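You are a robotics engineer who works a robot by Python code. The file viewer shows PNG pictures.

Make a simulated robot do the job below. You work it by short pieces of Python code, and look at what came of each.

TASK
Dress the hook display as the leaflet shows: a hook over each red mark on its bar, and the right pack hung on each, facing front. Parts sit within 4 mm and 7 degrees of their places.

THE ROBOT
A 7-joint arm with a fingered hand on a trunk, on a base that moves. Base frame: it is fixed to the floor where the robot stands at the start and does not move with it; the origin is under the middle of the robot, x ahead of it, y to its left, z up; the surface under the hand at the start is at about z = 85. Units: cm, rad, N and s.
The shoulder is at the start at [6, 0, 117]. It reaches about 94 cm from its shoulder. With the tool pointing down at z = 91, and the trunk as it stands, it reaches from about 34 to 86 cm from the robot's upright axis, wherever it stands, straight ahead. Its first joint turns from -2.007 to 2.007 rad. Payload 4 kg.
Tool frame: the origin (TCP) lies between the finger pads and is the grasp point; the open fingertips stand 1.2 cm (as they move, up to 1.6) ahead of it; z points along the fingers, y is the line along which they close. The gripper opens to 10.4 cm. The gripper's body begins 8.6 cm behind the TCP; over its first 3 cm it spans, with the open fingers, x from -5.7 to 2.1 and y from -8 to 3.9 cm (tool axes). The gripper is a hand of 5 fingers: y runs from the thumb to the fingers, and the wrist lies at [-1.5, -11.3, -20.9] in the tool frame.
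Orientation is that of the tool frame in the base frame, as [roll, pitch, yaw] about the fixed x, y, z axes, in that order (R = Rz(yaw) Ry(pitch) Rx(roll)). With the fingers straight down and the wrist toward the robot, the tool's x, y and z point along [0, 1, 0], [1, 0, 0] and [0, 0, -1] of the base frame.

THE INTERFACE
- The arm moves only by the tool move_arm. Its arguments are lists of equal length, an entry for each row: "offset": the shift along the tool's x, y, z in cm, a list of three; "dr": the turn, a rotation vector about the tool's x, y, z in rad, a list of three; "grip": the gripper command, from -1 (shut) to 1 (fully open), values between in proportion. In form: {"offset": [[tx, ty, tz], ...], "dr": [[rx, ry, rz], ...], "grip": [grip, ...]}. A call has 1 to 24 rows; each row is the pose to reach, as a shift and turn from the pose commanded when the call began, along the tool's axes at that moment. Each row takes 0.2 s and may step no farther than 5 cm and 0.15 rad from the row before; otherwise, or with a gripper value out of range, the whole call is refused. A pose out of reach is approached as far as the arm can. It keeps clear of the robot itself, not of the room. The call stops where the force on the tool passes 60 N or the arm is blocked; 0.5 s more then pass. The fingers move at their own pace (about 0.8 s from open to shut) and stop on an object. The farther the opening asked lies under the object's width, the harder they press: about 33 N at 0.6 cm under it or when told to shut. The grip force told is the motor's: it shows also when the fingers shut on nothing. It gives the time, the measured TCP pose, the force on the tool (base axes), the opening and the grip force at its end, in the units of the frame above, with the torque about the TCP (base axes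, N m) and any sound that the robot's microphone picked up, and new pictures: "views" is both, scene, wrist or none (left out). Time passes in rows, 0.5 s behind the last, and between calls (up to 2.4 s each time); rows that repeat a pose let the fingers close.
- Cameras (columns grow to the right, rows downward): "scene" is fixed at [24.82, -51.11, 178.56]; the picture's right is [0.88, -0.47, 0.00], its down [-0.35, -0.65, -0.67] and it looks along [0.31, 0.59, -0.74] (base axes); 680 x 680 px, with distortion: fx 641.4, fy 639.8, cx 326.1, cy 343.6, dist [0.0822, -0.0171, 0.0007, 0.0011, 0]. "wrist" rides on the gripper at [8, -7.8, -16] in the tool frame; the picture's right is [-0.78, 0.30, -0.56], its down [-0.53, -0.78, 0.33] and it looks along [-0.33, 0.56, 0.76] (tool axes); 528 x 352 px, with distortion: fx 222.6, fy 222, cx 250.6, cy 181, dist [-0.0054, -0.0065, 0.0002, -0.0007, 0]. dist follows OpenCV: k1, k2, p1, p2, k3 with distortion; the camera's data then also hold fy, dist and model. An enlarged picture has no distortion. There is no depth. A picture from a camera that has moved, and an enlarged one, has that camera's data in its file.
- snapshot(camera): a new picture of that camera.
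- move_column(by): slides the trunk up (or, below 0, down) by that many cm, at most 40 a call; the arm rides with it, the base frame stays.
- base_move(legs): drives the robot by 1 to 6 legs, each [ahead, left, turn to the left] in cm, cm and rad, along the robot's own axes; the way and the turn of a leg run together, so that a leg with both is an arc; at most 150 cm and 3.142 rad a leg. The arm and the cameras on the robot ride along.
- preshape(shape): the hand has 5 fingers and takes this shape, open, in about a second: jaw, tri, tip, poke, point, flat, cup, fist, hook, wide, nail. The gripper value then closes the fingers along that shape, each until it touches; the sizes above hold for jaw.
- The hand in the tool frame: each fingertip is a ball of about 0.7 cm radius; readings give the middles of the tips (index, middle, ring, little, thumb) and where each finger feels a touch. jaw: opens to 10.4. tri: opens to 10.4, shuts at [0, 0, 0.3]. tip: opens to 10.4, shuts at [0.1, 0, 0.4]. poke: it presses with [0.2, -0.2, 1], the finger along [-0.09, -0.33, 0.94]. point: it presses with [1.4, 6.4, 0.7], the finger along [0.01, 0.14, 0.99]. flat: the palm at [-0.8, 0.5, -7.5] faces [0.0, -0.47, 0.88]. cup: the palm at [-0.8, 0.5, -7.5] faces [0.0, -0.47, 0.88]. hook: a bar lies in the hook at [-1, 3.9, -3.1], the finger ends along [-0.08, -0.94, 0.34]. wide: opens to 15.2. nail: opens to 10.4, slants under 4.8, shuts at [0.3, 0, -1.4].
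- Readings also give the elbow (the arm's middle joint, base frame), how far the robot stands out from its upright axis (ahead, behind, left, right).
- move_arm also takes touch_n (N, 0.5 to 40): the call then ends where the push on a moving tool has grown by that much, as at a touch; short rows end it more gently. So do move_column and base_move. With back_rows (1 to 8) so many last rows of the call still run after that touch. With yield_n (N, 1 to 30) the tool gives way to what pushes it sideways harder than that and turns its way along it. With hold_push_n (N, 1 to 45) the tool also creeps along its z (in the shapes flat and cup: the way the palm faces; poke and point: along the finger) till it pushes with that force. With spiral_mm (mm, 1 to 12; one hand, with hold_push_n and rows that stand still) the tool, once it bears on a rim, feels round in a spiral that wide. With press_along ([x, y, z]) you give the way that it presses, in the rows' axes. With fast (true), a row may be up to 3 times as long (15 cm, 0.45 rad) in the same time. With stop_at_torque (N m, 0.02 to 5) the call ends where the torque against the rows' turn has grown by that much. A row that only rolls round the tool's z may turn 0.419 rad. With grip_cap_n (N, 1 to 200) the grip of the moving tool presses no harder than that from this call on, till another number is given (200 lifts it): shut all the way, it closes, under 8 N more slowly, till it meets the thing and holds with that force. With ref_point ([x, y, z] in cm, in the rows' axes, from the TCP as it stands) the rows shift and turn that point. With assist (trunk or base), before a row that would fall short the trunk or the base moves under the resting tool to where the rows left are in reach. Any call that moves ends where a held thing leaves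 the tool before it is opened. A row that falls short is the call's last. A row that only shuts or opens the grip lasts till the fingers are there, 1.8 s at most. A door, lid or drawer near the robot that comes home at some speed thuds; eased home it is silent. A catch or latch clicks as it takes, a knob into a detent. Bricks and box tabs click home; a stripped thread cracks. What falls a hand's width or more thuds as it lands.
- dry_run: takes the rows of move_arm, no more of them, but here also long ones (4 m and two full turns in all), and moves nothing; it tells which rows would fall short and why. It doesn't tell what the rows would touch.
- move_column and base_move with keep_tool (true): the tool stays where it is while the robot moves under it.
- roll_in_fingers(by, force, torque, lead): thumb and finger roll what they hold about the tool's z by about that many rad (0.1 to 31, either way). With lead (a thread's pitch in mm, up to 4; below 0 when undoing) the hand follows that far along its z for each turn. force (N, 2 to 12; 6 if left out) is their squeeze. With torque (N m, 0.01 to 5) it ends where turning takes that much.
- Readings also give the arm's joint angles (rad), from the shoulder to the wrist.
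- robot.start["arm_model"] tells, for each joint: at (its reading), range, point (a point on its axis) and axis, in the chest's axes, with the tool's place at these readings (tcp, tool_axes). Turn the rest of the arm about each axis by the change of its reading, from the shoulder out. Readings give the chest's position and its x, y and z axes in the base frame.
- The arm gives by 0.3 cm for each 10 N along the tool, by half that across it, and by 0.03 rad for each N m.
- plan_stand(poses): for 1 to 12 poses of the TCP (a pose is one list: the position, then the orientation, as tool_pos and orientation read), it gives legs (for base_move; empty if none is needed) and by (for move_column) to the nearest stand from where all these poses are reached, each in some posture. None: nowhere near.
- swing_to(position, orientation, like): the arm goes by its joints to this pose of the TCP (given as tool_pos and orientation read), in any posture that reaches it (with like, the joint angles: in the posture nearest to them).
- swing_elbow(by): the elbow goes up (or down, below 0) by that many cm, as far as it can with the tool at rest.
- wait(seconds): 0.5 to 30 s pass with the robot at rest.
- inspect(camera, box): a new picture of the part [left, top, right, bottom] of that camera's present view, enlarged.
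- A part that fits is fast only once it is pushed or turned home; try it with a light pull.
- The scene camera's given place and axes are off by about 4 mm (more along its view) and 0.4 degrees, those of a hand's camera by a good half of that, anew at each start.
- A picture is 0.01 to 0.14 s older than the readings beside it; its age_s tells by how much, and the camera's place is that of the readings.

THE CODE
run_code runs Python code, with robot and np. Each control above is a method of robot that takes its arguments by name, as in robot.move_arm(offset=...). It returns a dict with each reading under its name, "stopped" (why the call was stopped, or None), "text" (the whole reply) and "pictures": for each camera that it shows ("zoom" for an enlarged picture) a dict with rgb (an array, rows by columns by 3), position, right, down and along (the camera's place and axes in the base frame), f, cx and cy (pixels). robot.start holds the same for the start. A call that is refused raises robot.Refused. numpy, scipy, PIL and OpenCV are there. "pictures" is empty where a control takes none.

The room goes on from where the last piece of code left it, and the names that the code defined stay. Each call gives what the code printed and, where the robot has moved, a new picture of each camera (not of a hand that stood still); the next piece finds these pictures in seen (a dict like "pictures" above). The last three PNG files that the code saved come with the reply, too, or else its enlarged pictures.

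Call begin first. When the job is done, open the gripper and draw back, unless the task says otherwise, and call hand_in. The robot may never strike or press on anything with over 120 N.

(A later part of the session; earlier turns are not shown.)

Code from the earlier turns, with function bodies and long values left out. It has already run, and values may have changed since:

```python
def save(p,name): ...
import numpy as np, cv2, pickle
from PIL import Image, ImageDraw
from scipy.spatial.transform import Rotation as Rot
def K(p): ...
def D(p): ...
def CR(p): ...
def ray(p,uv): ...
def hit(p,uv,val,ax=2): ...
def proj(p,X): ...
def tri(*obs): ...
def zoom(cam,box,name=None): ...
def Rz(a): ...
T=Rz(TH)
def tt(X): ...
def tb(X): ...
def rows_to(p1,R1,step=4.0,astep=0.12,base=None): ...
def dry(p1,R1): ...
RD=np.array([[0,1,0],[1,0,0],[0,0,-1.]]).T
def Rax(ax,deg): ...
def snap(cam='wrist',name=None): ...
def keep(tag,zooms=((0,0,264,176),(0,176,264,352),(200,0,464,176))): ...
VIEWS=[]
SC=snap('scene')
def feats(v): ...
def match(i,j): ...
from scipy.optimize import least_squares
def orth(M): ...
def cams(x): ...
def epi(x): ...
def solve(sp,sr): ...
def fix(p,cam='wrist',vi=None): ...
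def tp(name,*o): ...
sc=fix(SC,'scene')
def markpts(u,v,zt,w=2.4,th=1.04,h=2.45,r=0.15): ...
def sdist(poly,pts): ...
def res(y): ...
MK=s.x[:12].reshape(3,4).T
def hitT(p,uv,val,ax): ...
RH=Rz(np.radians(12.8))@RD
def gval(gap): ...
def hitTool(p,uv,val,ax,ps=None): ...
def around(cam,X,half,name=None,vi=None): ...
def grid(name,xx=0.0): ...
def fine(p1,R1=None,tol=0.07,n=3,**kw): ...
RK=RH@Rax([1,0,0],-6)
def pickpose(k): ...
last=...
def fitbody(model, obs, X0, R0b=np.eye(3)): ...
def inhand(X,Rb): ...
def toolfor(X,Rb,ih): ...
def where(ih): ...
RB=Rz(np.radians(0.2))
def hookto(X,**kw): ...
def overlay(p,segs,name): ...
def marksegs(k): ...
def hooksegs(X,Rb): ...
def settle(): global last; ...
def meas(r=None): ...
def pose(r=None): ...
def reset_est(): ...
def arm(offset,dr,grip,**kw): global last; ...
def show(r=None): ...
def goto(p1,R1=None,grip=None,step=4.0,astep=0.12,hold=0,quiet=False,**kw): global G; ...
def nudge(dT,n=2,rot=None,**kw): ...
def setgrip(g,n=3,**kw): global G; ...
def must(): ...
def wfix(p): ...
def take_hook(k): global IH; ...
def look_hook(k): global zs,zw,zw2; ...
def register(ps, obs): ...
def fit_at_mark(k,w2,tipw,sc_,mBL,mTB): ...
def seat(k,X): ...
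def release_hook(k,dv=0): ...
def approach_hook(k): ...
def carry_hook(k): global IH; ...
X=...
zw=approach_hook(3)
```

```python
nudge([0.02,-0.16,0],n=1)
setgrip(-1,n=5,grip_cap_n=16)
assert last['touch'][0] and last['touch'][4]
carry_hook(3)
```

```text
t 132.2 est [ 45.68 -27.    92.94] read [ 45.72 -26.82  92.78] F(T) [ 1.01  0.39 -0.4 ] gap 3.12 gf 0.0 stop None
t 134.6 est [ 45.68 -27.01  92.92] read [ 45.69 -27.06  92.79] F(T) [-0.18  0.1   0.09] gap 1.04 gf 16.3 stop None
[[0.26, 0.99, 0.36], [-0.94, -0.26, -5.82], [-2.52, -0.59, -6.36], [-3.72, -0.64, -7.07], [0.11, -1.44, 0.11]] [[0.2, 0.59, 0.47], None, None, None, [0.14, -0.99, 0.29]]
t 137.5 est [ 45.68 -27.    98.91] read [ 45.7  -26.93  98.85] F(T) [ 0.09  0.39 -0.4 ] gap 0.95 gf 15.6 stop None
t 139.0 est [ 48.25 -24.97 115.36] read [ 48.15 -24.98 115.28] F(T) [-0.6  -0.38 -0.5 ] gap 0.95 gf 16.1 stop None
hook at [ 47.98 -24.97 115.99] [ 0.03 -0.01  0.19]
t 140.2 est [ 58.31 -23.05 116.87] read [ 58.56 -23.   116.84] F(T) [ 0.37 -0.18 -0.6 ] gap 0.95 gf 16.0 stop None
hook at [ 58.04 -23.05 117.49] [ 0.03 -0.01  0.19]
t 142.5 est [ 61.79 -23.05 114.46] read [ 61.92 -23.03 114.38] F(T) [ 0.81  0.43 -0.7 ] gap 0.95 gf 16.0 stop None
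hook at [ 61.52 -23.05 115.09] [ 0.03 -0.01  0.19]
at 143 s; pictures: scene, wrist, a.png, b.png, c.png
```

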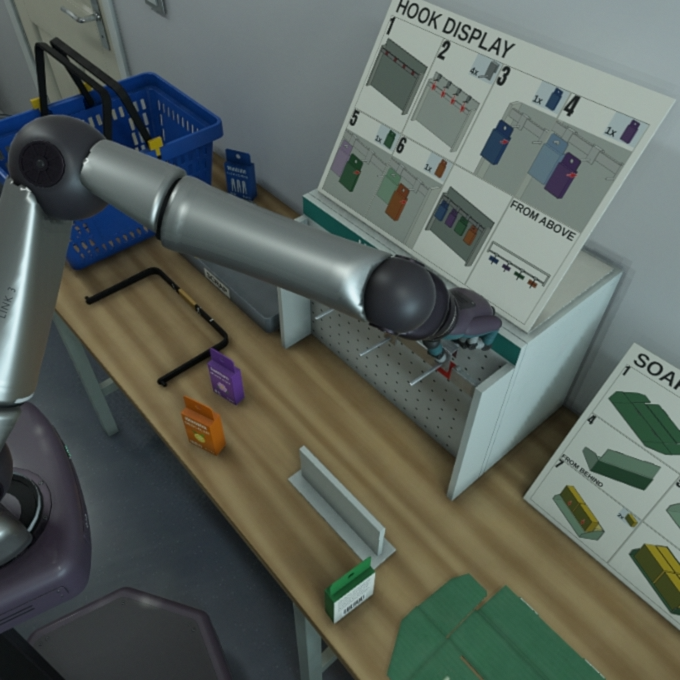

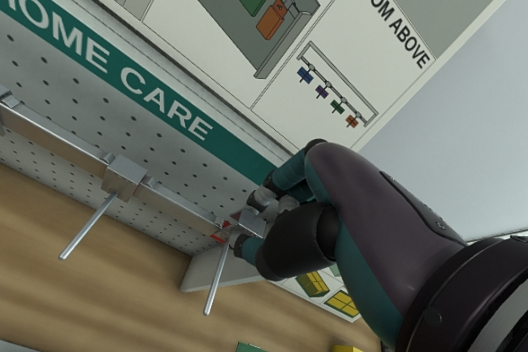

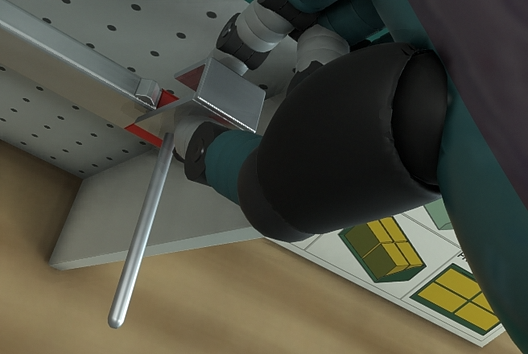

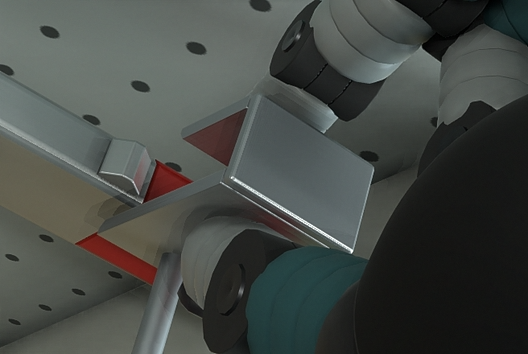

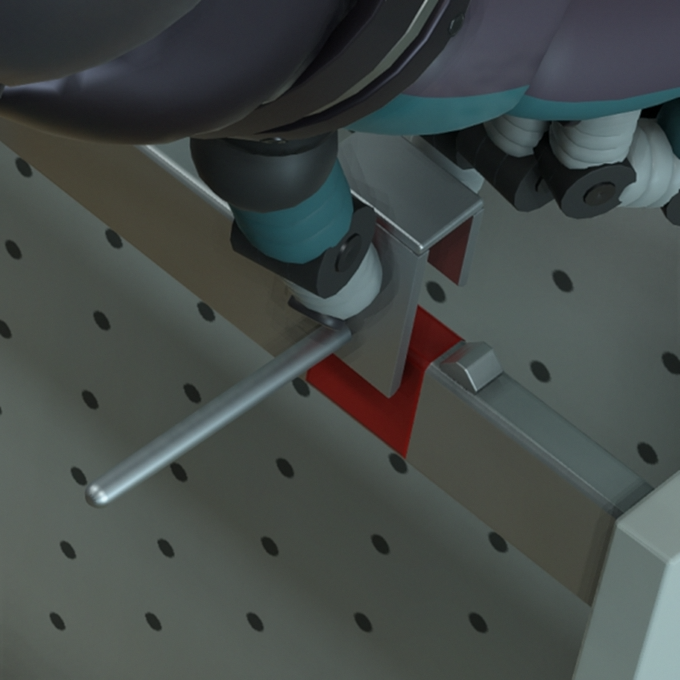

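```python
X,Rb=fit_at_mark(3,[(232,178),(259,95),(373,167),(351,251),(95,232)],(116,321),[(98,493),(343,330),(391,396),(420,251),(483,203),None],(75,243),(157,160))
LF=wfix(zoom('wrist',[265,30,415,135],'a.png'))
```

```text
cam shift [0.07 0.02 0.04]
fit T [ 61.69 -22.9  115.49] rot deg [ 1.88 -1.79  0.26] res 0.06148565087528023
to go [ 0.39 -0.16]
at 143 s; pictures: a.png
```

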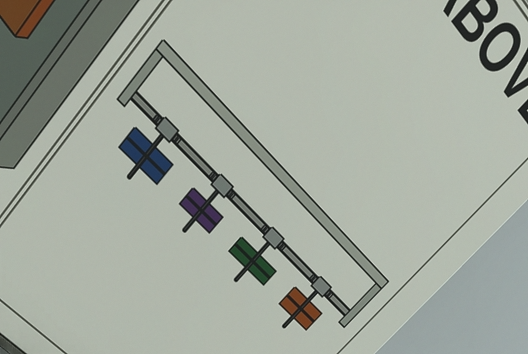

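```python
nudge([0,0,0],n=1,rot=np.radians([-1.2,1.0,0]))
seat(3,X)
```

```text
t 144.0 est [ 61.79 -23.06 114.45] read [ 61.79 -23.11 114.37] F(T) [-0.73 -0.04  0.1 ] gap 0.95 gf 15.9 stop None
t 145.0 est [ 62.16 -23.21 113.74] read [ 62.17 -23.16 113.7 ] F(T) [0.38 0.32 0.1 ] gap 0.95 gf 15.2 stop None
t 147.9 est [ 62.13 -23.14 111.25] read [ 62.13 -23.14 111.25] F(T) [ 2.15 -0.48  0.3 ] gap 0.94 gf 16.2 stop stopped in row 10: the force on the tool changed by as much as was asked; the commanded pose now lies on the row's line, as far along as the tool got
t 148.6 est [ 62.12 -23.14 111.24] read [ 62.11 -23.15 111.23] F(T) [ 1.85 -0.    1.11] gap 0.95 gf 16.0 stop None
[[0.18, 0.98, 0.37], [-0.94, -0.26, -5.82], [-2.64, -0.49, -6.47], [-3.65, -0.51, -7.05], [0.2, -1.41, 0.2]] [[0.29, 0.64, 0.42], None, None, None, [0.21, -1.0, 0.22]]
at 149 s; pictures: scene, wrist, a.png, b.png, c.png
```

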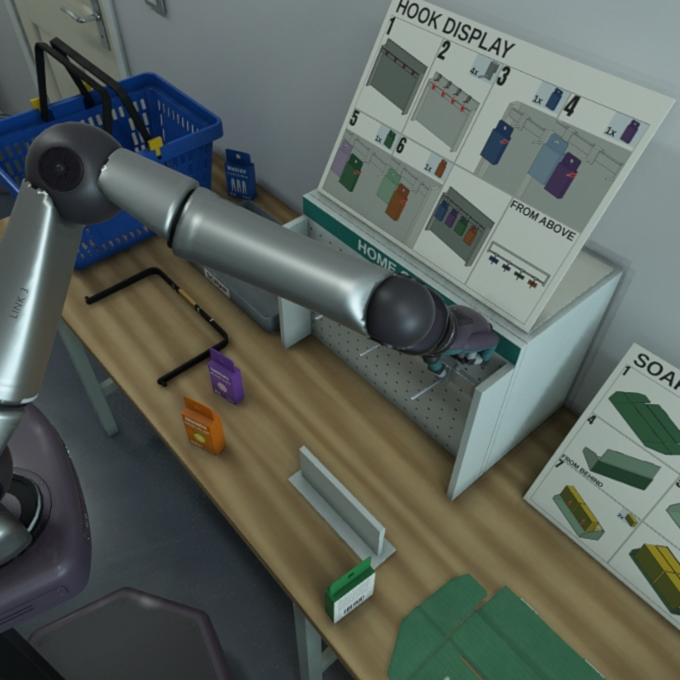

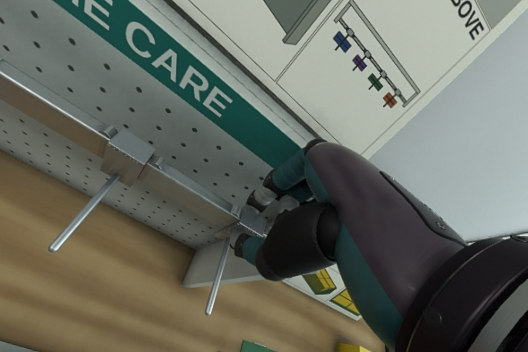

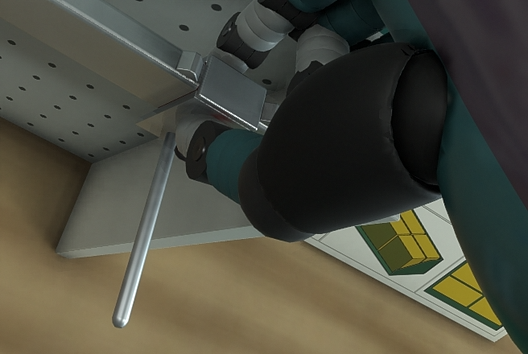

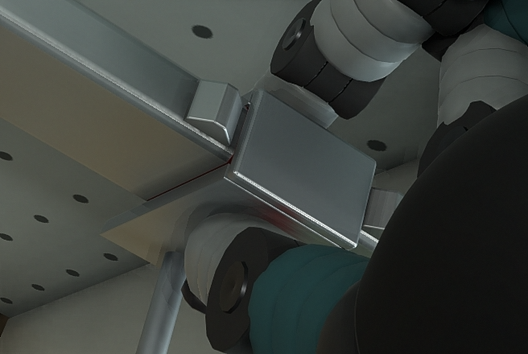

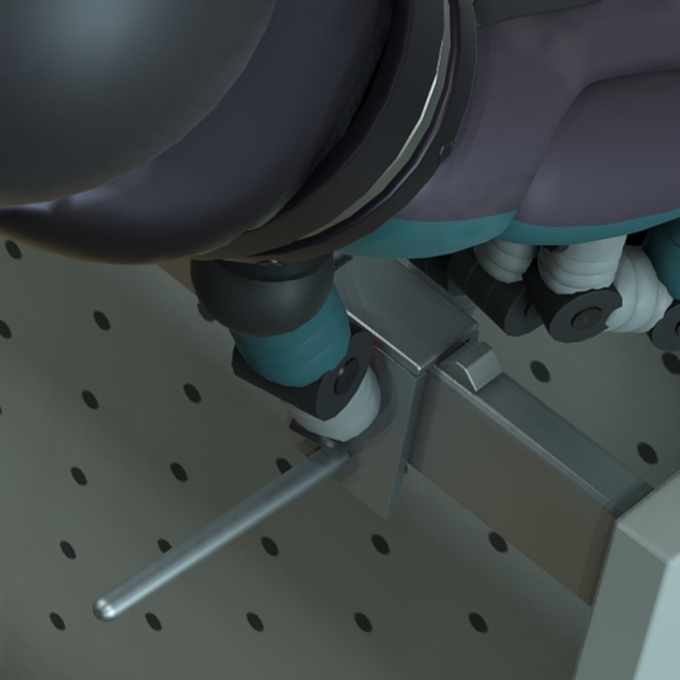

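```python
release_hook(3,0.05)
goto(tb([46,-10,122]),RK)
goto(tb([42,18,122]),Rz(np.radians(30))@RH@Rax([1,0,0],-15))
```

```text
t 149.3 est [ 62.11 -23.11 111.13] read [ 62.11 -23.15 111.21] F(T) [2.6  0.65 3.9 ] gap 0.96 gf 16.1 stop None
t 151.8 est [ 62.11 -23.11 111.16] read [ 62.08 -23.12 111.24] F(T) [ 0.44 -0.25  0.05] gap 2.86 gf 0.0 stop None
[[0.0, 2.09, 0.41], [-0.82, -0.35, -4.83], [-2.45, -0.69, -5.62], [-3.68, -0.79, -6.17], [0.02, -2.25, 0.29]] None
t 153.4 est [ 61.81 -23.1  114.16] read [ 61.82 -23.05 114.15] F(T) [ 0.61 -0.03 -0.1 ] gap 2.86 gf 0.1 stop None
t 154.4 est [ 56.85 -23.1  118.13] read [ 57.03 -23.13 117.99] F(T) [ 0.91  0.41 -0.2 ] gap 2.86 gf 0.0 stop None
t 156.1 est [ 46.   -10.01 122.  ] read [ 46.01 -10.05 122.02] F(T) [0.43 0.11 0.  ] gap 2.86 gf 0.0 stop None
t 159.1 est [ 42.    17.97 121.96] read [ 42.    17.82 121.72] F(T) [0.28 0.35 0.2 ] gap 2.86 gf 0.1 stop None
at 159 s; pictures: scene, wrist, c.png
```

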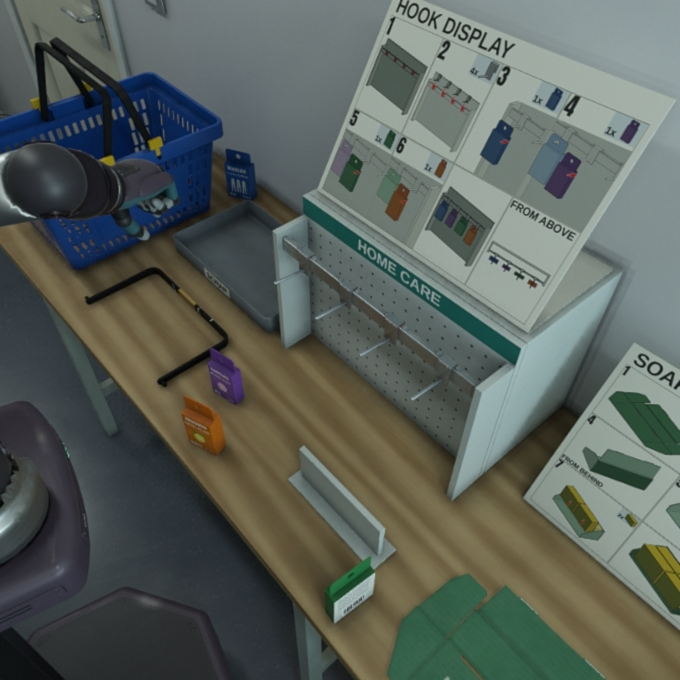

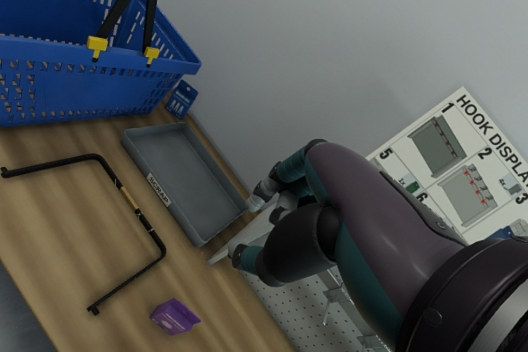

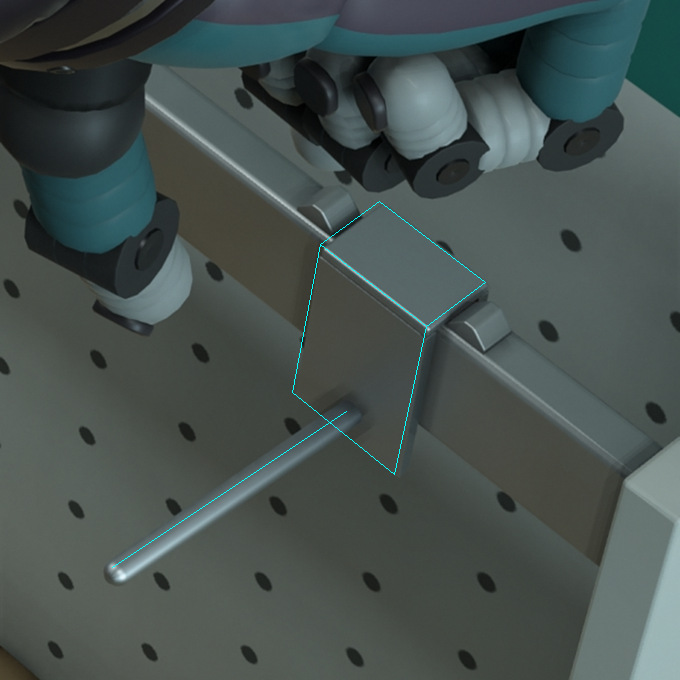

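```python
wb=wfix(zoom('wrist',[140,50,260,130],'a.png')); sb=fix(zoom('scene',[190,125,290,225],'b.png'),'scene'); sb2=fix(zoom('scene',[0,20,280,300],'c.png'),'scene')
wf=wfix(snap('wrist'))
```

```text
at 159 s; pictures: a.png, b.png, c.png
```

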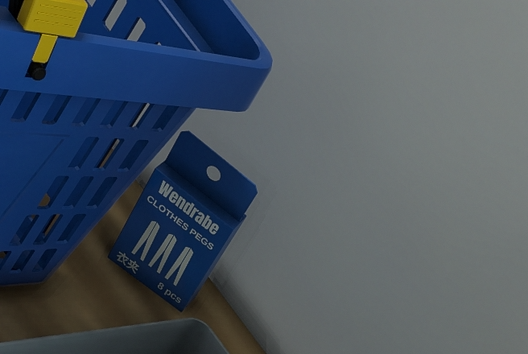

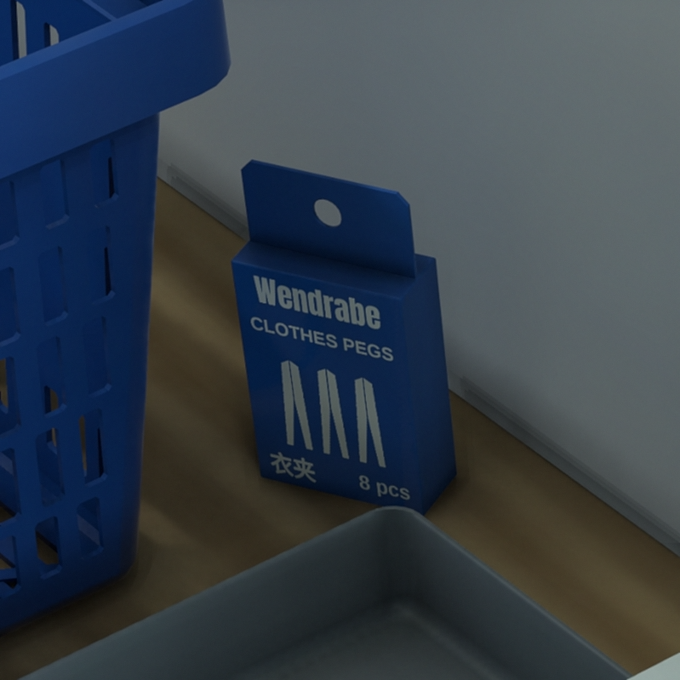

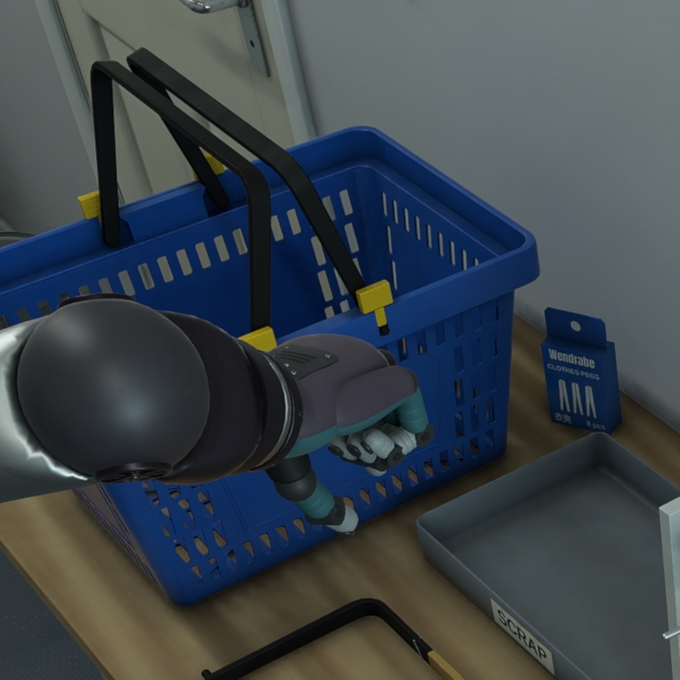

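```python
for n,a,b in [('TL',(159,166),(232,263)),('TR',(238,224),(402,298)),('BL',(107,256),(261,476)),('BR',(183,310),(421,517)),('hole',(213,173),(327,212)),('tabTL',(182,132),(245,163)),('tabTR',(256,187),(407,197))]:
    tp(n,(wb,a),(sb,b))
TZ=84.87
print('scene on table',[hitT(sb,uv,TZ,2) for uv in [(261,476),(421,517),(456,476)]])
print('wall line',hitT(sb,(460,398),TZ,2),hitT(sb,(680,557),TZ,2),hitT(sb,(160,178),TZ,2))
tp('rim corner',(wb,(262,90)),(sb2,(533,268)))
tp('yellow far',(wb,(50,5)),(sb2,(375,296)))
tp('yellow near',(wf,(97,44)),(sb2,(258,340)))
tp('tray far-left corner',(wb,(195,320)),(sb2,(598,433)))
tp('tray near-left corner',(wf,(124,131)),(sb2,(418,519)))
print('basket bottom',hitT(sb2,(180,606),TZ,2),hitT(sb2,(500,457),TZ,2))
print('handle top',hitT(sb2,(255,170),56,1),hitT(sb2,(290,160),56,1))
print('edge',hitT(sc,(0,243),TZ,2),hitT(sc,(358,680),TZ,2))
print('leg',hitT(sc,(112,433),0,2),hitT(sc,(320,680),40,2))
sp=fix(SC['z'][4],'scene'); sg=fix(SC['z'][6],'scene')
print('purple',[hitT(sp,uv,TZ,2) for uv in [(306,346),(416,414),(457,376)]])
print('orange',[hitT(sp,uv,TZ,2) for uv in [(191,592),(324,658),(367,604)]])
print('green',[hitT(sg,uv,TZ,2) for uv in [(308,592),(336,628),(464,535)]])
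```

```text
TL T [81.44 62.48 94.01] err [0.49 0.49]
TR T [84.64 56.78 94.13] err [0.55 0.55]
BL T [81.99 63.33 84.28] err [0.33 0.33]
BR T [84.67 56.98 84.79] err [0.43 0.43]
hole T [84.33 60.56 95.57] err [0.33 0.33]
tabTL T [83.05 63.48 96.54] err [0.26 0.26]
tabTR T [86.11 58.15 96.61] err [0.37 0.37]
scene on table [array([81.22, 62.12, 84.87]), array([84.16, 56.31, 84.87]), array([86.6 , 57.51, 84.87])]
wall line [89.63 61.38 84.87] [89.75 48.37 84.87] [89.58 81.21 84.87]
rim corner T [ 77.42  55.27 106.78] err [0.55 0.55]
yellow far T [ 63.16  56.98 108.67] err [0.42 0.42]
yellow near T [ 52.71  57.41 108.26] err [0.11 0.11]
tray far-left corner T [81.09 53.31 88.55] err [0.24 0.24]
tray near-left corner T [61.08 53.42 88.19] err [0.07 0.07]
basket bottom [40.22 60.52 84.87] [73.99 60.46 84.87]
handle top [ 55.58  56.   121.97] [ 58.43  56.   121.82]
edge [31.67 79.59 84.87] [ 32.06 -39.29  84.87]
leg [37.37 82.82 -0.  ] [ 35.54 -26.72  40.  ]
purple [array([44.12, 13.33, 84.87]), array([45.45,  7.99, 84.87]), array([47.65,  8.44, 84.87])]
orange [array([34.84,  6.74, 84.87]), array([36.9 ,  1.38, 84.87]), array([39.31,  2.25, 84.87])]
green [array([ 34.3 , -30.04,  84.87]), array([ 34.23, -31.97,  84.87]), array([ 41.13, -32.63,  84.87])]
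at 159 s; pictures: none, as the robot has not moved
```

```python
def seg(a,b,ra,rb,n=4): return [(*(np.array(a)+(np.array(b)-np.array(a))*t),ra+(rb-ra)*t) for t in np.linspace(0,1,n)]
def hand(shape,gap):
    g=gap/2+0.7;S=[]
    mp=-3.5-0.4*g; ip=-1.3-0.9*g
    S+=seg((0,-g,0.3),(0,ip,-1.7),.7,.9,3)+seg((0,ip,-1.7),(0.3,mp,-5.3),.9,1.25)+seg((0.3,mp,-5.3),(0.3,-3.6,-9),1.3,1.8)
    xs=[0.9,-0.9,-2.6,-4.3]; tips={'tip':[0],'tri':[0.85,-0.85],'jaw':[0.6,-1.1,-2.8,-4.3]}[shape]
    for i,x0 in enumerate(xs):
        m=(x0+0.3*(i==0),2.9,-7.4)
        if i<len(tips):
            b=[1.2,3.0,2.6,1.2][i]*(1-0.11*g)
            dip=(tips[i],g+0.65*b,-1.2); pip=((x0+tips[i])/2,max(g*0.8+b+0.5,2.9),-3.4)
            S+=seg((tips[i],g,0.4),dip,.7,.8,3)+seg(dip,pip,.8,.9,3)+seg(pip,m,.9,1.1)
        else:
            S+=seg((x0,-0.7,-5.4),(x0,0.3,-3.1),.7,.85,3)+seg((x0,0.3,-3.1),(x0,3.1,-2.7),.85,.9,3)+seg((x0,3.1,-2.7),m,.9,1.1)
    for x0 in (-4.2,-2.5,-0.8,0.8): S+=seg((x0,2.2,-7.9),(x0*0.7-0.45,-4.3,-11.2),1.5,1.8,5)
    S+=seg((-1.5,-5.8,-13.4),(-1.5,-11.3,-20.9),3.3,4.6,5)+[(8,-7.8,-16,2.2),(4,-7.5,-15.5,1.8)]
    return np.array(S)
def box(c,h,yaw=0,r=0): return (np.array(c,float),np.array(h,float),Rz(np.radians(yaw)),r)
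def bb(u0,u1,v0,v1,z0,z1,r=0): return box([(u0+u1)/2,(v0+v1)/2,(z0+z1)/2],[(u1-u0)/2,(v1-v0)/2,(z1-z0)/2],0,r)
def bdist(P,b):
    q=np.abs((P-b[0])@b[2])-b[1]+b[3]; return np.linalg.norm(np.maximum(q,0),axis=1)+np.minimum(q.max(1),0)-b[3]
def clear(pT,RT,S,env):
    P=pT+S[:,:3]@RT.T
    return {k:round(float((bdist(P,b)-S[:,3]).min()),1) for k,b in env.items()}
ENV=dict(wall=bb(89.6,100,-100,200,0,250),rim=bb(36,78.2,56.3,86,105,108.5,1.0),basket=bb(39,76,58.3,84,85,106,1.5),handles=bb(51,65,56,86,108,123),tray=bb(60.5,82,18,54,85,88.6),table=bb(32,90,-100,120,80,84.87),dispbox=bb(66.9,89,-30,14,85,117.4))
def Rtab(yaw,roll,tilt=0): return Rz(np.radians(yaw))@RD@Rax([0,1,0],roll)@Rax([1,0,0],tilt)
PB0=np.array([83.9,59.8]);wd=np.array([0.45,-0.89])
env=dict(ENV,body=box([*PB0,89.45],[1.35,3.25,4.6],27))
for yaw in (27,18,10):
  for roll in (0,15,30,45):
    for off in (0,1.5):
        R=Rtab(yaw,roll);p=np.r_[PB0+off*wd,96.0]-0.3*R[:,2]
        c=clear(p,R,hand('tip',2.2),env);Sh=hand('tip',2.2);Sh=Sh[(Sh[:,0]<-0.5)]
        print(yaw,roll,off,{k:c[k] for k in ('wall','rim','basket','body')},clear(p,R,Sh,dict(tab=box([*PB0,95.5],[.1,3,1.5],27))),'wrist',p+R@np.array([-1.5,-11.3,-20.9]))
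print('handle',[hitT(sc,uv,85.4,2) for uv in [(160,383),(226,341),(157,270),(88,301)]])
Image.fromarray(LF['rgb'][100:340,100:360]).resize((1040,960),Image.BICUBIC).save('a.png')
```

```text
27 0 0 {'wall': 0.1, 'rim': -0.9, 'basket': 2.9, 'body': 1.2} {'tab': 1.6} wrist [ 74.51  53.33 117.2 ]
27 0 1.5 {'wall': -0.6, 'rim': 0.3, 'basket': 4.0, 'body': 1.2} {'tab': 1.6} wrist [ 75.19  52.   117.2 ]
27 15 0 {'wall': -0.8, 'rim': 1.8, 'basket': 4.0, 'body': 1.2} {'tab': 0.8} wrist [ 76.98  48.49 116.09]
27 15 1.5 {'wall': -1.4, 'rim': 2.6, 'basket': 5.3, 'body': 1.2} {'tab': 1.2} wrist [ 77.66  47.16 116.09]
27 30 0 {'wall': -1.4, 'rim': 3.7, 'basket': 5.1, 'body': 1.2} {'tab': 0.3} wrist [ 79.23  44.07 113.61]
27 30 1.5 {'wall': -2.1, 'rim': 4.3, 'basket': 6.3, 'body': 1.2} {'tab': 0.9} wrist [ 79.91  42.73 113.61]
27 45 0 {'wall': -1.8, 'rim': 5.5, 'basket': 5.5, 'body': 1.2} {'tab': -0.1} wrist [ 81.12  40.37 109.93]
27 45 1.5 {'wall': -2.5, 'rim': 6.6, 'basket': 6.5, 'body': 1.2} {'tab': 0.9} wrist [ 81.79  39.03 109.93]
18 0 0 {'wall': 0.5, 'rim': -1.5, 'basket': 2.6, 'body': 1.2} {'tab': 1.6} wrist [ 73.62  54.88 117.2 ]
18 0 1.5 {'wall': -0.2, 'rim': -0.5, 'basket': 3.6, 'body': 1.2} {'tab': 1.6} wrist [ 74.29  53.55 117.2 ]
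18 15 0 {'wall': -0.1, 'rim': 0.8, 'basket': 3.4, 'body': 1.2} {'tab': 0.8} wrist [ 75.3   49.71 116.09]
18 15 1.5 {'wall': -0.7, 'rim': 2.2, 'basket': 4.6, 'body': 1.2} {'tab': 1.2} wrist [ 75.97  48.38 116.09]
18 30 0 {'wall': -0.5, 'rim': 2.9, 'basket': 4.4, 'body': 1.2} {'tab': 0.3} wrist [ 76.83  44.99 113.61]
18 30 1.5 {'wall': -1.2, 'rim': 3.8, 'basket': 5.7, 'body': 1.2} {'tab': 0.9} wrist [ 77.51  43.66 113.61]
18 45 0 {'wall': -0.8, 'rim': 4.8, 'basket': 5.0, 'body': 1.2} {'tab': -0.1} wrist [ 78.11  41.04 109.93]
18 45 1.5 {'wall': -1.5, 'rim': 5.9, 'basket': 6.1, 'body': 1.2} {'tab': 0.9} wrist [ 78.79  39.71 109.93]
10 0 0 {'wall': 1.0, 'rim': -1.8, 'basket': 2.2, 'body': 1.2} {'tab': 1.5} wrist [ 73.03  56.36 117.2 ]
10 0 1.5 {'wall': 0.3, 'rim': -1.1, 'basket': 3.1, 'body': 1.2} {'tab': 1.5} wrist [ 73.71  55.03 117.2 ]
10 15 0 {'wall': 0.7, 'rim': -0.2, 'basket': 3.0, 'body': 1.2} {'tab': 0.8} wrist [ 73.98  51.01 116.09]
10 15 1.5 {'wall': 0.0, 'rim': 1.3, 'basket': 4.1, 'body': 1.2} {'tab': 1.2} wrist [ 74.65  49.67 116.09]
10 30 0 {'wall': 0.4, 'rim': 2.2, 'basket': 3.7, 'body': 1.2} {'tab': 0.5} wrist [ 74.84  46.12 113.61]
10 30 1.5 {'wall': -0.2, 'rim': 3.4, 'basket': 5.0, 'body': 1.2} {'tab': 1.0} wrist [ 75.51  44.78 113.61]
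10 45 0 {'wall': 0.3, 'rim': 4.0, 'basket': 4.5, 'body': 1.2} {'tab': 0.1} wrist [ 75.56  42.03 109.93]
10 45 1.5 {'wall': -0.4, 'rim': 5.1, 'basket': 5.7, 'body': 1.2} {'tab': 0.9} wrist [ 76.23  40.7  109.93]
handle [array([37.6 , 20.92, 85.4 ]), array([52.77, 21.74, 85.4 ]), array([53.32, 48.71, 85.4 ]), array([37.63, 49.37, 85.4 ])]
at 159 s; pictures: a.png
```

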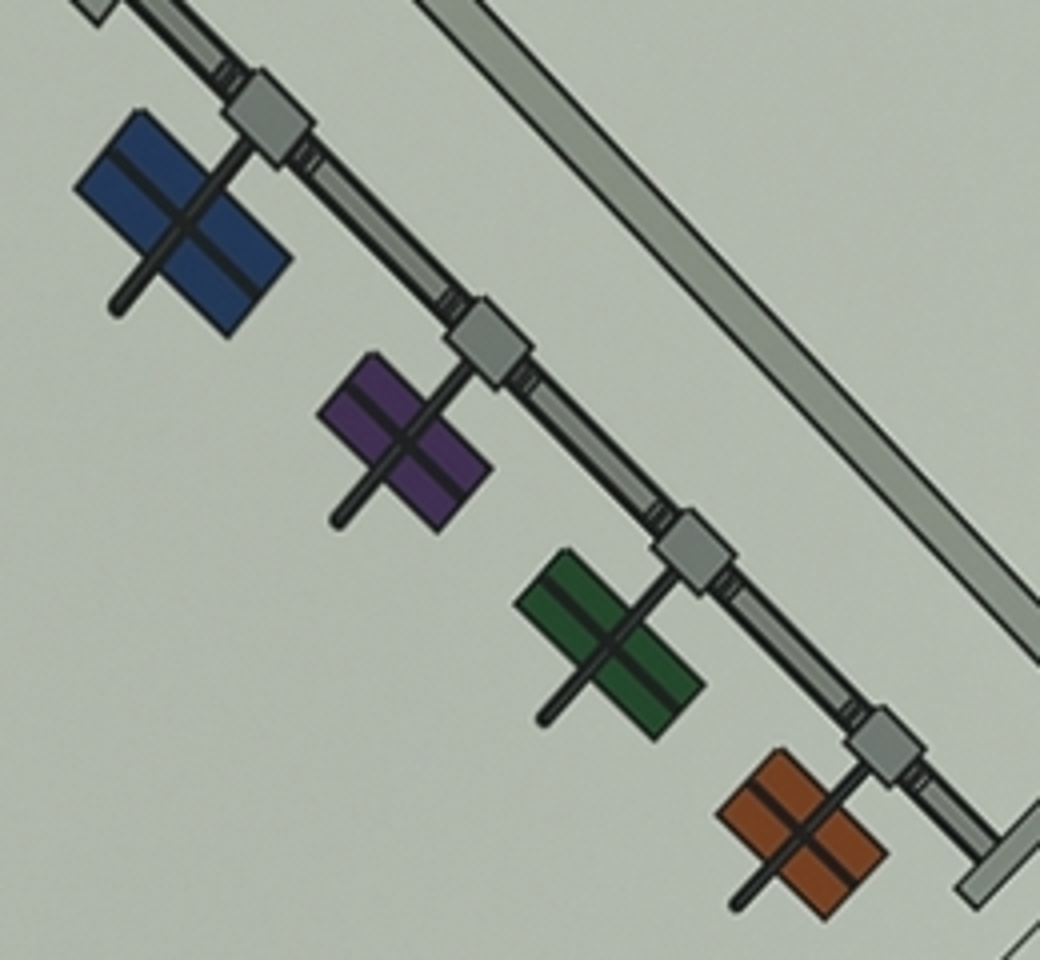

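```python
nrm=np.array([0.89,0.45,0])
out=[]
Sh=hand('tip',2.2);Sc=Sh[(Sh[:,0]<-0.5)]
for yaw in (27,22,17,12):
 for roll in (10,20,30,40):
  for tilt in (0,-8,-15,-22):
   for off in (-1.3,0,1.3):
    R=Rtab(yaw,roll,tilt);p=np.r_[PB0+off*wd,96.0]-0.3*R[:,2]
    c=clear(p,R,Sh,env); ct=clear(p,R,Sc,dict(tab=box([*PB0,95.5],[.1,3,1.5],27)))['tab']
    mis=np.degrees(np.arccos(R[:,1]@nrm/np.linalg.norm(nrm)))
    out.append((min(c['wall'],c['rim']),round(mis),yaw,roll,tilt,off,c['wall'],c['rim'],ct))
for lim in (5,10,16,23):
    print(lim,sorted([o for o in out if o[1]<=lim and o[-1]>0.3],reverse=True)[:3])
def Rside(yaw,p,thumb='L'):
    p=np.radians(p);z=np.array([np.cos(p),0,-np.sin(p)]);y=np.array([0,-1.,0]) if thumb=='L' else np.array([0,1.,0])
    return Rz(np.radians(yaw))@np.c_[np.cross(y,z),y,z]
env2=dict(env,tab=box([*PB0,95.5],[.1,3,1.5],27))
for sh in ('tri','jaw'):
 for th in 'RL':
  for pch in (45,55,65,75,85):
    R=Rside(27,pch,th);p=np.r_[PB0,92.6]-0.35*R[:,2]
    print(sh,th,pch,{k:v for k,v in clear(p,R,hand(sh,8.2),env2).items() if k not in('table','dispbox')},p+R@np.array([-1.5,-11.3,-20.9]))
```

```text
5 [(-0.2, 5, 22, 10, 0, 0, -0.2, 0.3, 1.1), (-0.3, 0, 27, 10, 0, -1.3, 0.1, -0.3, 0.8), (-0.5, 0, 27, 10, 0, 0, -0.5, 0.8, 1.1)]
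10 [(0.3, 10, 17, 20, 0, -1.3, 0.5, 0.3, 0.4), (0.1, 8, 27, 10, -8, 0, 0.2, 0.1, 1.1), (-0.1, 10, 22, 10, -8, 1.3, -0.1, 0.7, 1.4)]
16 [(0.6, 15, 17, 30, -8, 0, 0.6, 2.1, 0.5), (0.6, 15, 17, 20, -8, 0, 0.7, 0.6, 0.7), (0.4, 15, 27, 20, -15, 0, 0.4, 0.9, 0.6)]
23 [(1.1, 20, 12, 30, -8, 0, 1.1, 1.6, 0.4), (1.0, 22, 17, 30, -15, 0, 1.0, 1.3, 0.5), (0.7, 22, 27, 30, -22, 0, 0.7, 1.0, 0.5)]
tri R 45 {'wall': 2.9, 'rim': 2.4, 'basket': -0.1, 'handles': 11.7, 'tray': 5.2, 'body': 0.8, 'tab': -0.7} [ 76.59  43.39 108.69]
tri R 55 {'wall': 2.8, 'rim': 2.5, 'basket': 0.6, 'handles': 12.6, 'tray': 5.2, 'body': 0.8, 'tab': -0.8} [ 79.26  44.76 110.87]
tri R 65 {'wall': 2.8, 'rim': 2.8, 'basket': 1.6, 'handles': 12.1, 'tray': 5.2, 'body': 0.8, 'tab': -0.1} [ 82.24  46.27 112.49]
tri R 75 {'wall': -0.4, 'rim': 3.3, 'basket': 2.7, 'handles': 12.5, 'tray': 5.2, 'body': 0.8, 'tab': 0.5} [ 85.42  47.89 113.51]
tri R 85 {'wall': -3.7, 'rim': 4.2, 'basket': 3.7, 'handles': 13.7, 'tray': 5.2, 'body': 0.8, 'tab': 0.9} [ 88.71  49.57 113.9 ]
tri L 45 {'wall': 2.3, 'rim': -6.2, 'basket': -6.0, 'handles': -3.2, 'tray': 2.3, 'body': 0.8, 'tab': 1.3} [ 64.44  62.57 106.57]
tri L 55 {'wall': 2.2, 'rim': -5.2, 'basket': -5.8, 'handles': -2.8, 'tray': 3.2, 'body': 0.8, 'tab': 1.3} [ 66.82  63.78 109.15]
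tri L 65 {'wall': 2.1, 'rim': -4.8, 'basket': -4.4, 'handles': -0.0, 'tray': 4.1, 'body': 0.8, 'tab': 0.8} [ 69.56  65.17 111.23]
tri L 75 {'wall': 2.1, 'rim': -4.8, 'basket': -2.3, 'handles': 3.0, 'tray': 4.5, 'body': 0.8, 'tab': 0.5} [ 72.58  66.71 112.74]
tri L 85 {'wall': 1.2, 'rim': -3.6, 'basket': -0.1, 'handles': 6.2, 'tray': 4.5, 'body': 0.8, 'tab': 0.5} [ 75.79  68.35 113.64]
jaw R 45 {'wall': 2.9, 'rim': 2.4, 'basket': -0.1, 'handles': 11.7, 'tray': 5.2, 'body': 0.8, 'tab': 1.3} [ 76.59  43.39 108.69]
jaw R 55 {'wall': 2.8, 'rim': 2.5, 'basket': 0.6, 'handles': 12.6, 'tray': 5.2, 'body': 0.8, 'tab': 1.2} [ 79.26  44.76 110.87]
jaw R 65 {'wall': 2.8, 'rim': 2.8, 'basket': 1.6, 'handles': 12.1, 'tray': 5.2, 'body': 0.8, 'tab': 1.2} [ 82.24  46.27 112.49]
jaw R 75 {'wall': -0.4, 'rim': 3.3, 'basket': 2.7, 'handles': 12.5, 'tray': 5.2, 'body': 0.8, 'tab': 1.0} [ 85.42  47.89 113.51]
jaw R 85 {'wall': -3.7, 'rim': 4.2, 'basket': 3.8, 'handles': 13.7, 'tray': 5.2, 'body': 0.8, 'tab': 0.9} [ 88.71  49.57 113.9 ]
jaw L 45 {'wall': 2.4, 'rim': -6.2, 'basket': -6.0, 'handles': -3.2, 'tray': 1.0, 'body': 0.8, 'tab': 1.3} [ 64.44  62.57 106.57]
jaw L 55 {'wall': 2.4, 'rim': -5.2, 'basket': -5.8, 'handles': -2.8, 'tray': 1.1, 'body': 0.8, 'tab': 1.3} [ 66.82  63.78 109.15]
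jaw L 65 {'wall': 2.3, 'rim': -4.8, 'basket': -4.4, 'handles': -0.0, 'tray': 1.5, 'body': 0.9, 'tab': 0.9} [ 69.56  65.17 111.23]
jaw L 75 {'wall': 2.3, 'rim': -4.8, 'basket': -2.3, 'handles': 3.0, 'tray': 2.2, 'body': 0.8, 'tab': 0.5} [ 72.58  66.71 112.74]
jaw L 85 {'wall': 1.2, 'rim': -3.6, 'basket': -0.1, 'handles': 6.2, 'tray': 2.9, 'body': 0.8, 'tab': 0.5} [ 75.79  68.35 113.64]
at 159 s; pictures: none, as the robot has not moved
```

```python
def eul(R): return Rot.from_matrix(R).as_euler('xyz').tolist()
for pch in (55,60,65):
    R=Rside(27,pch,'R');p=np.r_[PB0,92.6]-0.35*R[:,2]
    r=robot.plan_stand(poses=[tb(p).tolist()+eul(T@R),tb(p+[-2,-1,6]).tolist()+eul(T@R)]);print(r['text'])
R=Rtab(17,30,-8);p=np.r_[PB0,96.0]
print(robot.plan_stand(poses=[tb(p).tolist()+eul(T@R)])['text'])
sr=fix(zoom('scene',[0,380,300,680],'a.png'),'scene')
save(VIEWS[2]['z'][1],'b.png'); save(VIEWS[10]['z'][1],'c.png')
```

```text
legs: [[15.0, 30.0, 0.0]]
by: 0.0
legs: [[22.5, 30.0, 0.0]]
by: 0.0
legs: [[22.5, 30.0, 0.0]]
by: 0.0
legs: [[15.0, 22.5, 0.0]]
by: 0.0
at 159 s; pictures: scene, wrist, a.png, b.png, c.png
```

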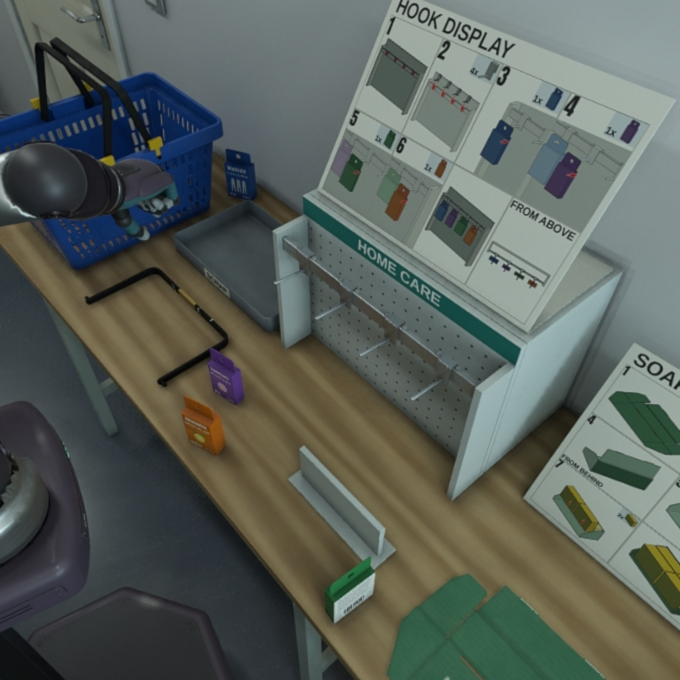

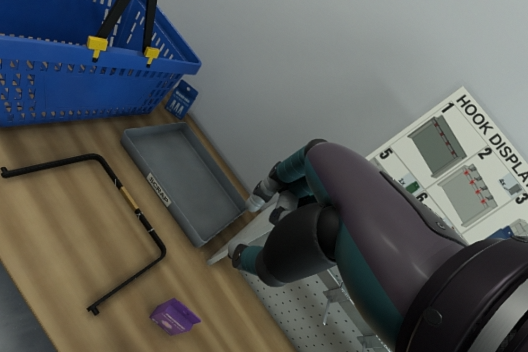

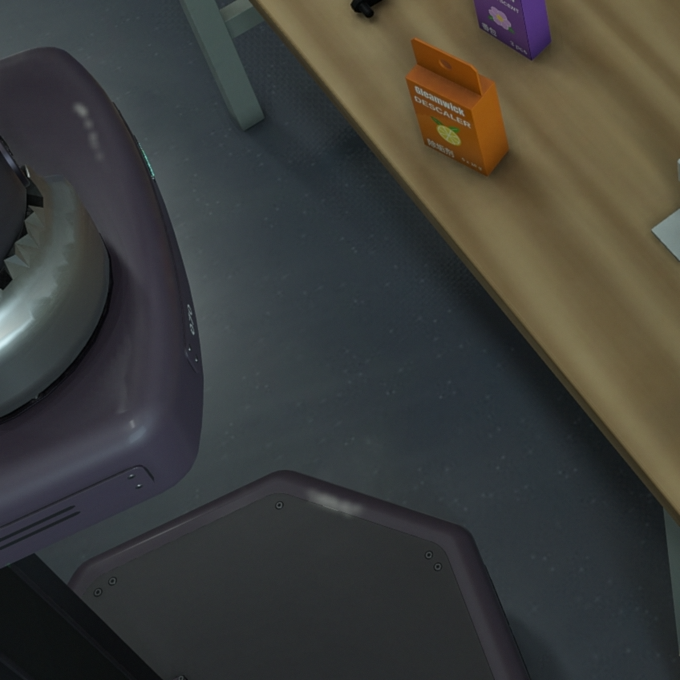

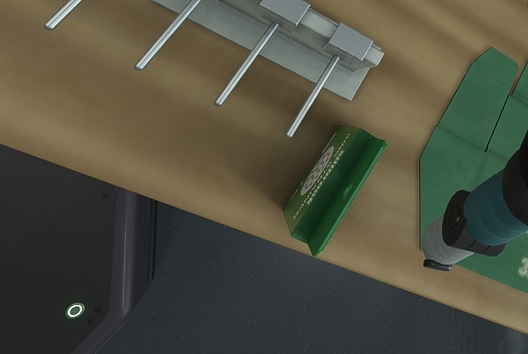

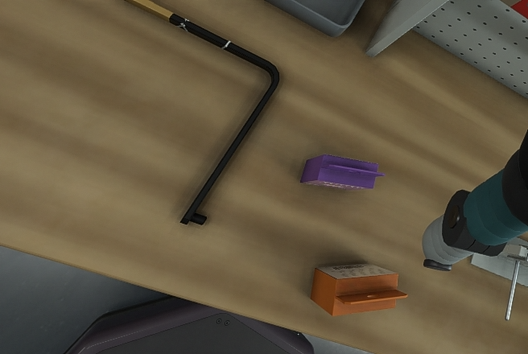

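```python
print('trunk corner',hitT(sr,(200,400),100,2),hitT(sr,(200,400),92,2))
goto(tb([40,-8,126]),RH)
a=tb([0,30,0]);b=tb([11,0,0])
last=robot.base_move(legs=[[a[0],a[1],0],[b[0],b[1],0]]); print(last['text']); reset_est()
print({k:v for k,v in last['pictures']['scene'].items() if k!='rgb'})
```

```text
trunk corner [ 12.85  -9.52 100.  ] [12.83 -4.83 92.  ]
t 161.7 est [ 40.    -8.03 125.94] read [ 40.02  -8.18 125.62] F(T) [ 1.06  0.17 -0.1 ] gap 2.86 gf 0.1 stop None
time_s: 165.0
tool_pos: [45.05, 32.85, 125.56]
orientation: [-3.138, 0.001, 1.802]
ft_force: [0.3, 0.5, -0.1]
ft_torque: [0.01, -0.01, -0.02]
finger_gap: 2.86
grip_force: 0.0
shape: tip
fingertips: [[0.0, 2.09, 0.41], [-0.82, -0.35, -4.83], [-2.55, -0.74, -5.48], [-3.68, -0.79, -6.17], [0.02, -2.25, 0.29]]
joint angles: [-1.272, 0.925, -2.304, 1.983, 1.283, 1.623, -1.22]
elbow: [18.36, 58.77, 138.02]
trunk travel left (down, up): [-74.8, 24.2]
robot x, y, heading: [4.24, 32.28, 0.005]
stands out: [45.4, 27.6, 34.6, 27.6]
chest position: [4.52, 32.15, 116.87]
chest axes: [[1.0, 0.0025, -0.0011], [-0.0025, 1.0, -0.0014], [0.0011, 0.0014, 1.0]]
{'position': array([ 24.82, -51.11, 178.56]), 'right': array([ 0.88, -0.47,  0.  ]), 'down': array([-0.35, -0.65, -0.67]), 'along': array([ 0.31,  0.59, -0.74]), 'f': 641.4, 'cx': 326.1, 'cy': 343.6, 'fy': 639.8, 'dist': array([ 0.08, -0.02,  0.  ,  0.  ,  0.  ]), 'model': 'radial', 'age_s': 0.024}
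at 165 s; pictures: scene, wrist
```

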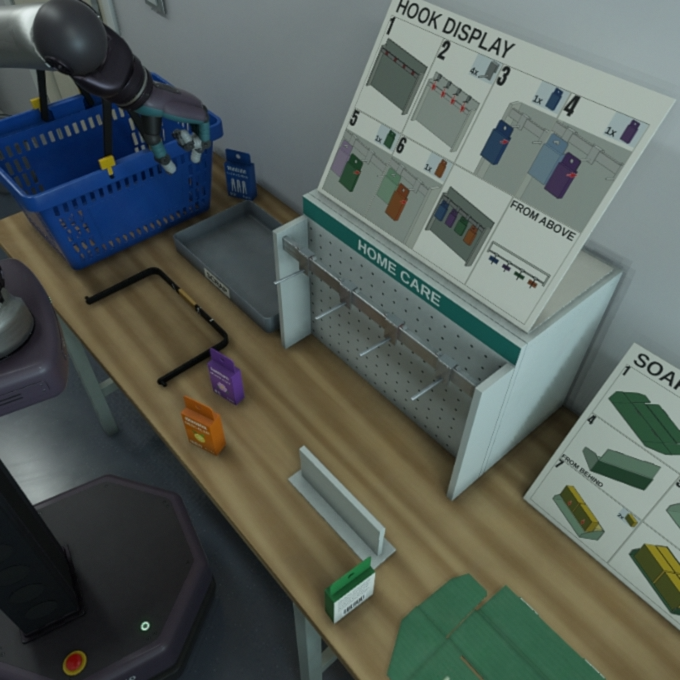

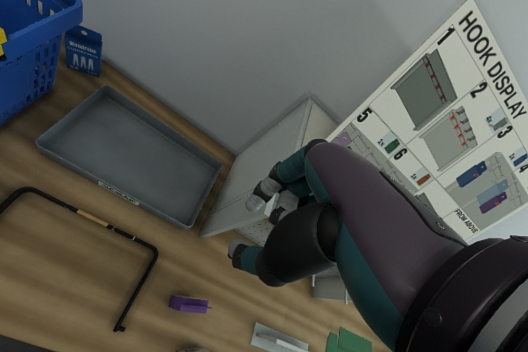

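```python
AM=robot.start['arm_model']
AX=np.array(AM['axis']);AX/=np.linalg.norm(AX,axis=1,keepdims=True);PT=np.array(AM['point']);Q0=np.array(AM['at']);RNG=np.array(AM['range'])
def fk(q,ch=None):
    cp,cR=ch or (np.array(last['chest position']),orth(np.array(last['chest axes']).T))
    R=np.eye(3);t=np.zeros(3);pts=[]
    for i in range(7):
        pts.append(R@PT[i]+t)
        Ri=Rot.from_rotvec(AX[i]*(q[i]-Q0[i])).as_matrix()
        t=t+R@(PT[i]-Ri@PT[i]);R=R@Ri
    return cp+cR@(R@np.array(AM['tcp'])+t),cR@R@orth(np.array(AM['tool_axes']).T),cp+np.array(pts)@cR.T
q=np.array(last['joint angles']);p,R,pts=fk(q);print(p,pts[3],last['tool_pos'],last['elbow'])
def ik(p,R,q0,elb=None,w=0.02,ch=None):
    def f(q):
        a,b,pts=fk(q,ch)
        e=[a-p,30*Rot.from_matrix(b.T@R).as_rotvec(),0.01*(q-q0)]
        if elb is not None: e.append(w*(pts[3]-elb))
        return np.concatenate(e)
    s=least_squares(f,np.clip(q0,RNG[:,0]+.03,RNG[:,1]-.03),bounds=(RNG[:,0]+.02,RNG[:,1]-.02))
    a,b,pts=fk(s.x,ch);return s.x,np.linalg.norm(s.fun[:6]),tt(pts[3]),tt(pts[5])
RBL=Rside(27,65,'R');PBL=np.r_[PB0,92.6]-0.35*RBL[:,2]
for P in (PBL,PBL+[-2,-12,20],PBL+[-20,-22,25]):
  for e in ([45,38,140],[45,20,125],[45,55,130]):
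    print(P,*ik(tb(P),T@RBL,np.array([-.5,1,0,1,0,1,0]),tb(e)))
zs=around('scene',pose()[0],30)
p0,Rr=pose(); im=Image.fromarray(zs['rgb']);d=ImageDraw.Draw(im)
for t in last['fingertips']:
    c=proj(zs,p0+Rr@np.array(t))[0];r=0.7*zs['f']/np.linalg.norm(p0-zs['position']);d.ellipse([c[0]-r,c[1]-r,c[0]+r,c[1]+r],outline='yellow')
im.save('a.png')
wb=wfix(zoom('wrist',[40,10,140,85],'b.png'))
```

```text
[ 45.06  32.8  125.73] [ 18.58  58.77 137.94] [45.05, 32.85, 125.56] [18.36, 58.77, 138.02]
[83.77 59.73 92.92] [-0.49  1.37 -0.06  0.54  0.88  1.14 -2.27] 0.0159449105395889 [ 50.13  38.32 123.99] [ 82.23  46.22 112.52]
[83.77 59.73 92.92] [-0.25  1.49  1.02  0.54 -0.3   1.06 -1.97] 0.01090530466076111 [ 52.04  30.01 119.57] [ 82.24  46.21 112.51]
[83.77 59.73 92.92] [-0.68  1.46 -0.87  0.54  1.68  1.34 -2.33] 0.013759006445090108 [ 48.26  44.57 120.74] [ 82.23  46.22 112.51]
[ 81.77  47.73 112.92] [-0.47  0.99 -0.47  0.74  1.15  1.51 -2.32] 0.002822637324711674 [ 45.5   36.33 136.06] [ 80.25  34.22 132.51]
[ 81.77  47.73 112.92] [ 0.08  1.3   1.54  0.74 -0.7   1.37 -1.74] 0.00025922903310140246 [ 49.36  19.01 126.27] [ 80.25  34.22 132.51]
[ 81.77  47.73 112.92] [-0.68  1.26 -1.44  0.74  2.03  1.84 -2.31] 0.008147605207263616 [ 46.97  43.88 127.56] [ 80.24  34.22 132.51]
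[ 63.77  37.73 117.92] [-0.97  0.79 -1.39  1.56  1.4   1.9  -2.8 ] 0.006480855771565566 [ 35.17  45.99 141.61] [ 62.26  24.22 137.51]
[ 63.77  37.73 117.92] [ 0.49  1.66  2.32  1.56 -1.2   1.69 -1.2 ] 0.007759162659216001 [ 43.64   6.3  113.92] [ 62.26  24.22 137.52]
[ 63.77  37.73 117.92] [-0.99  0.87 -1.49  1.56  1.49  1.99 -2.81] 0.007508918904139457 [ 36.38  47.72 139.35] [ 62.25  24.22 137.51]
at 165 s; pictures: a.png, b.png
```

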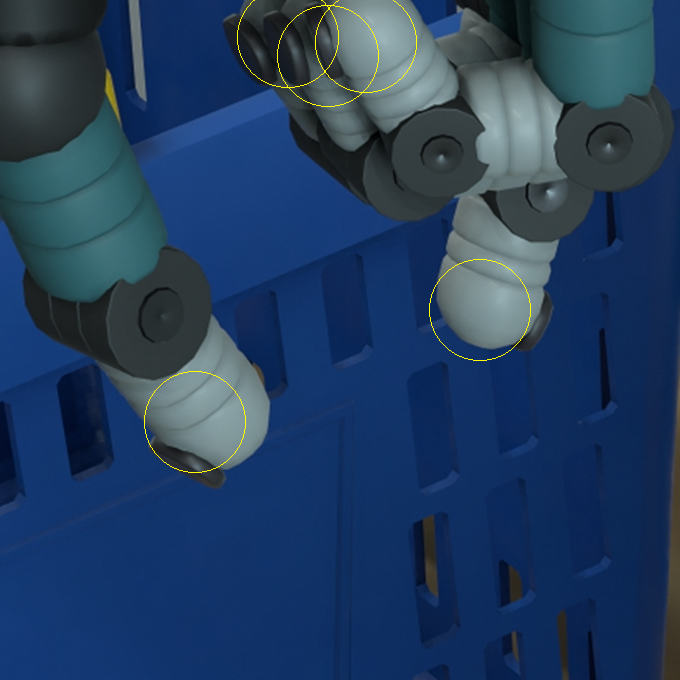

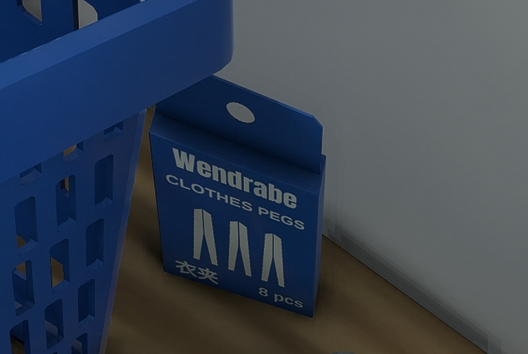

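```python
goto(tb([56,34,122]),RH)
last=robot.swing_elbow(by=15); reset_est(); print(last['joint angles'],tt(last['elbow']))
last=robot.preshape(shape='jaw'); G=1.0
dry(tb([62,38,118]),T@RBL)
```

```text
t 166.3 est [ 56.13  33.96 122.09] read [ 56.26  33.93 122.19] F(T) [-0.2  -0.88  0.5 ] gap 2.86 gf 0.1 stop None
[-1.791, 0.785, -2.103, 1.988, 1.086, 1.114, -0.754] [ 17.01  53.97 141.52]
every row is in reach
fingertips at the last pose, as now bent (base frame): [[48.3, 54.8, 117.4], [49.3, 55.8, 118.0], [50.5, 56.6, 119.1], [51.3, 56.6, 121.2], [56.0, 46.0, 117.8]]
at 169 s; pictures: scene, wrist
```

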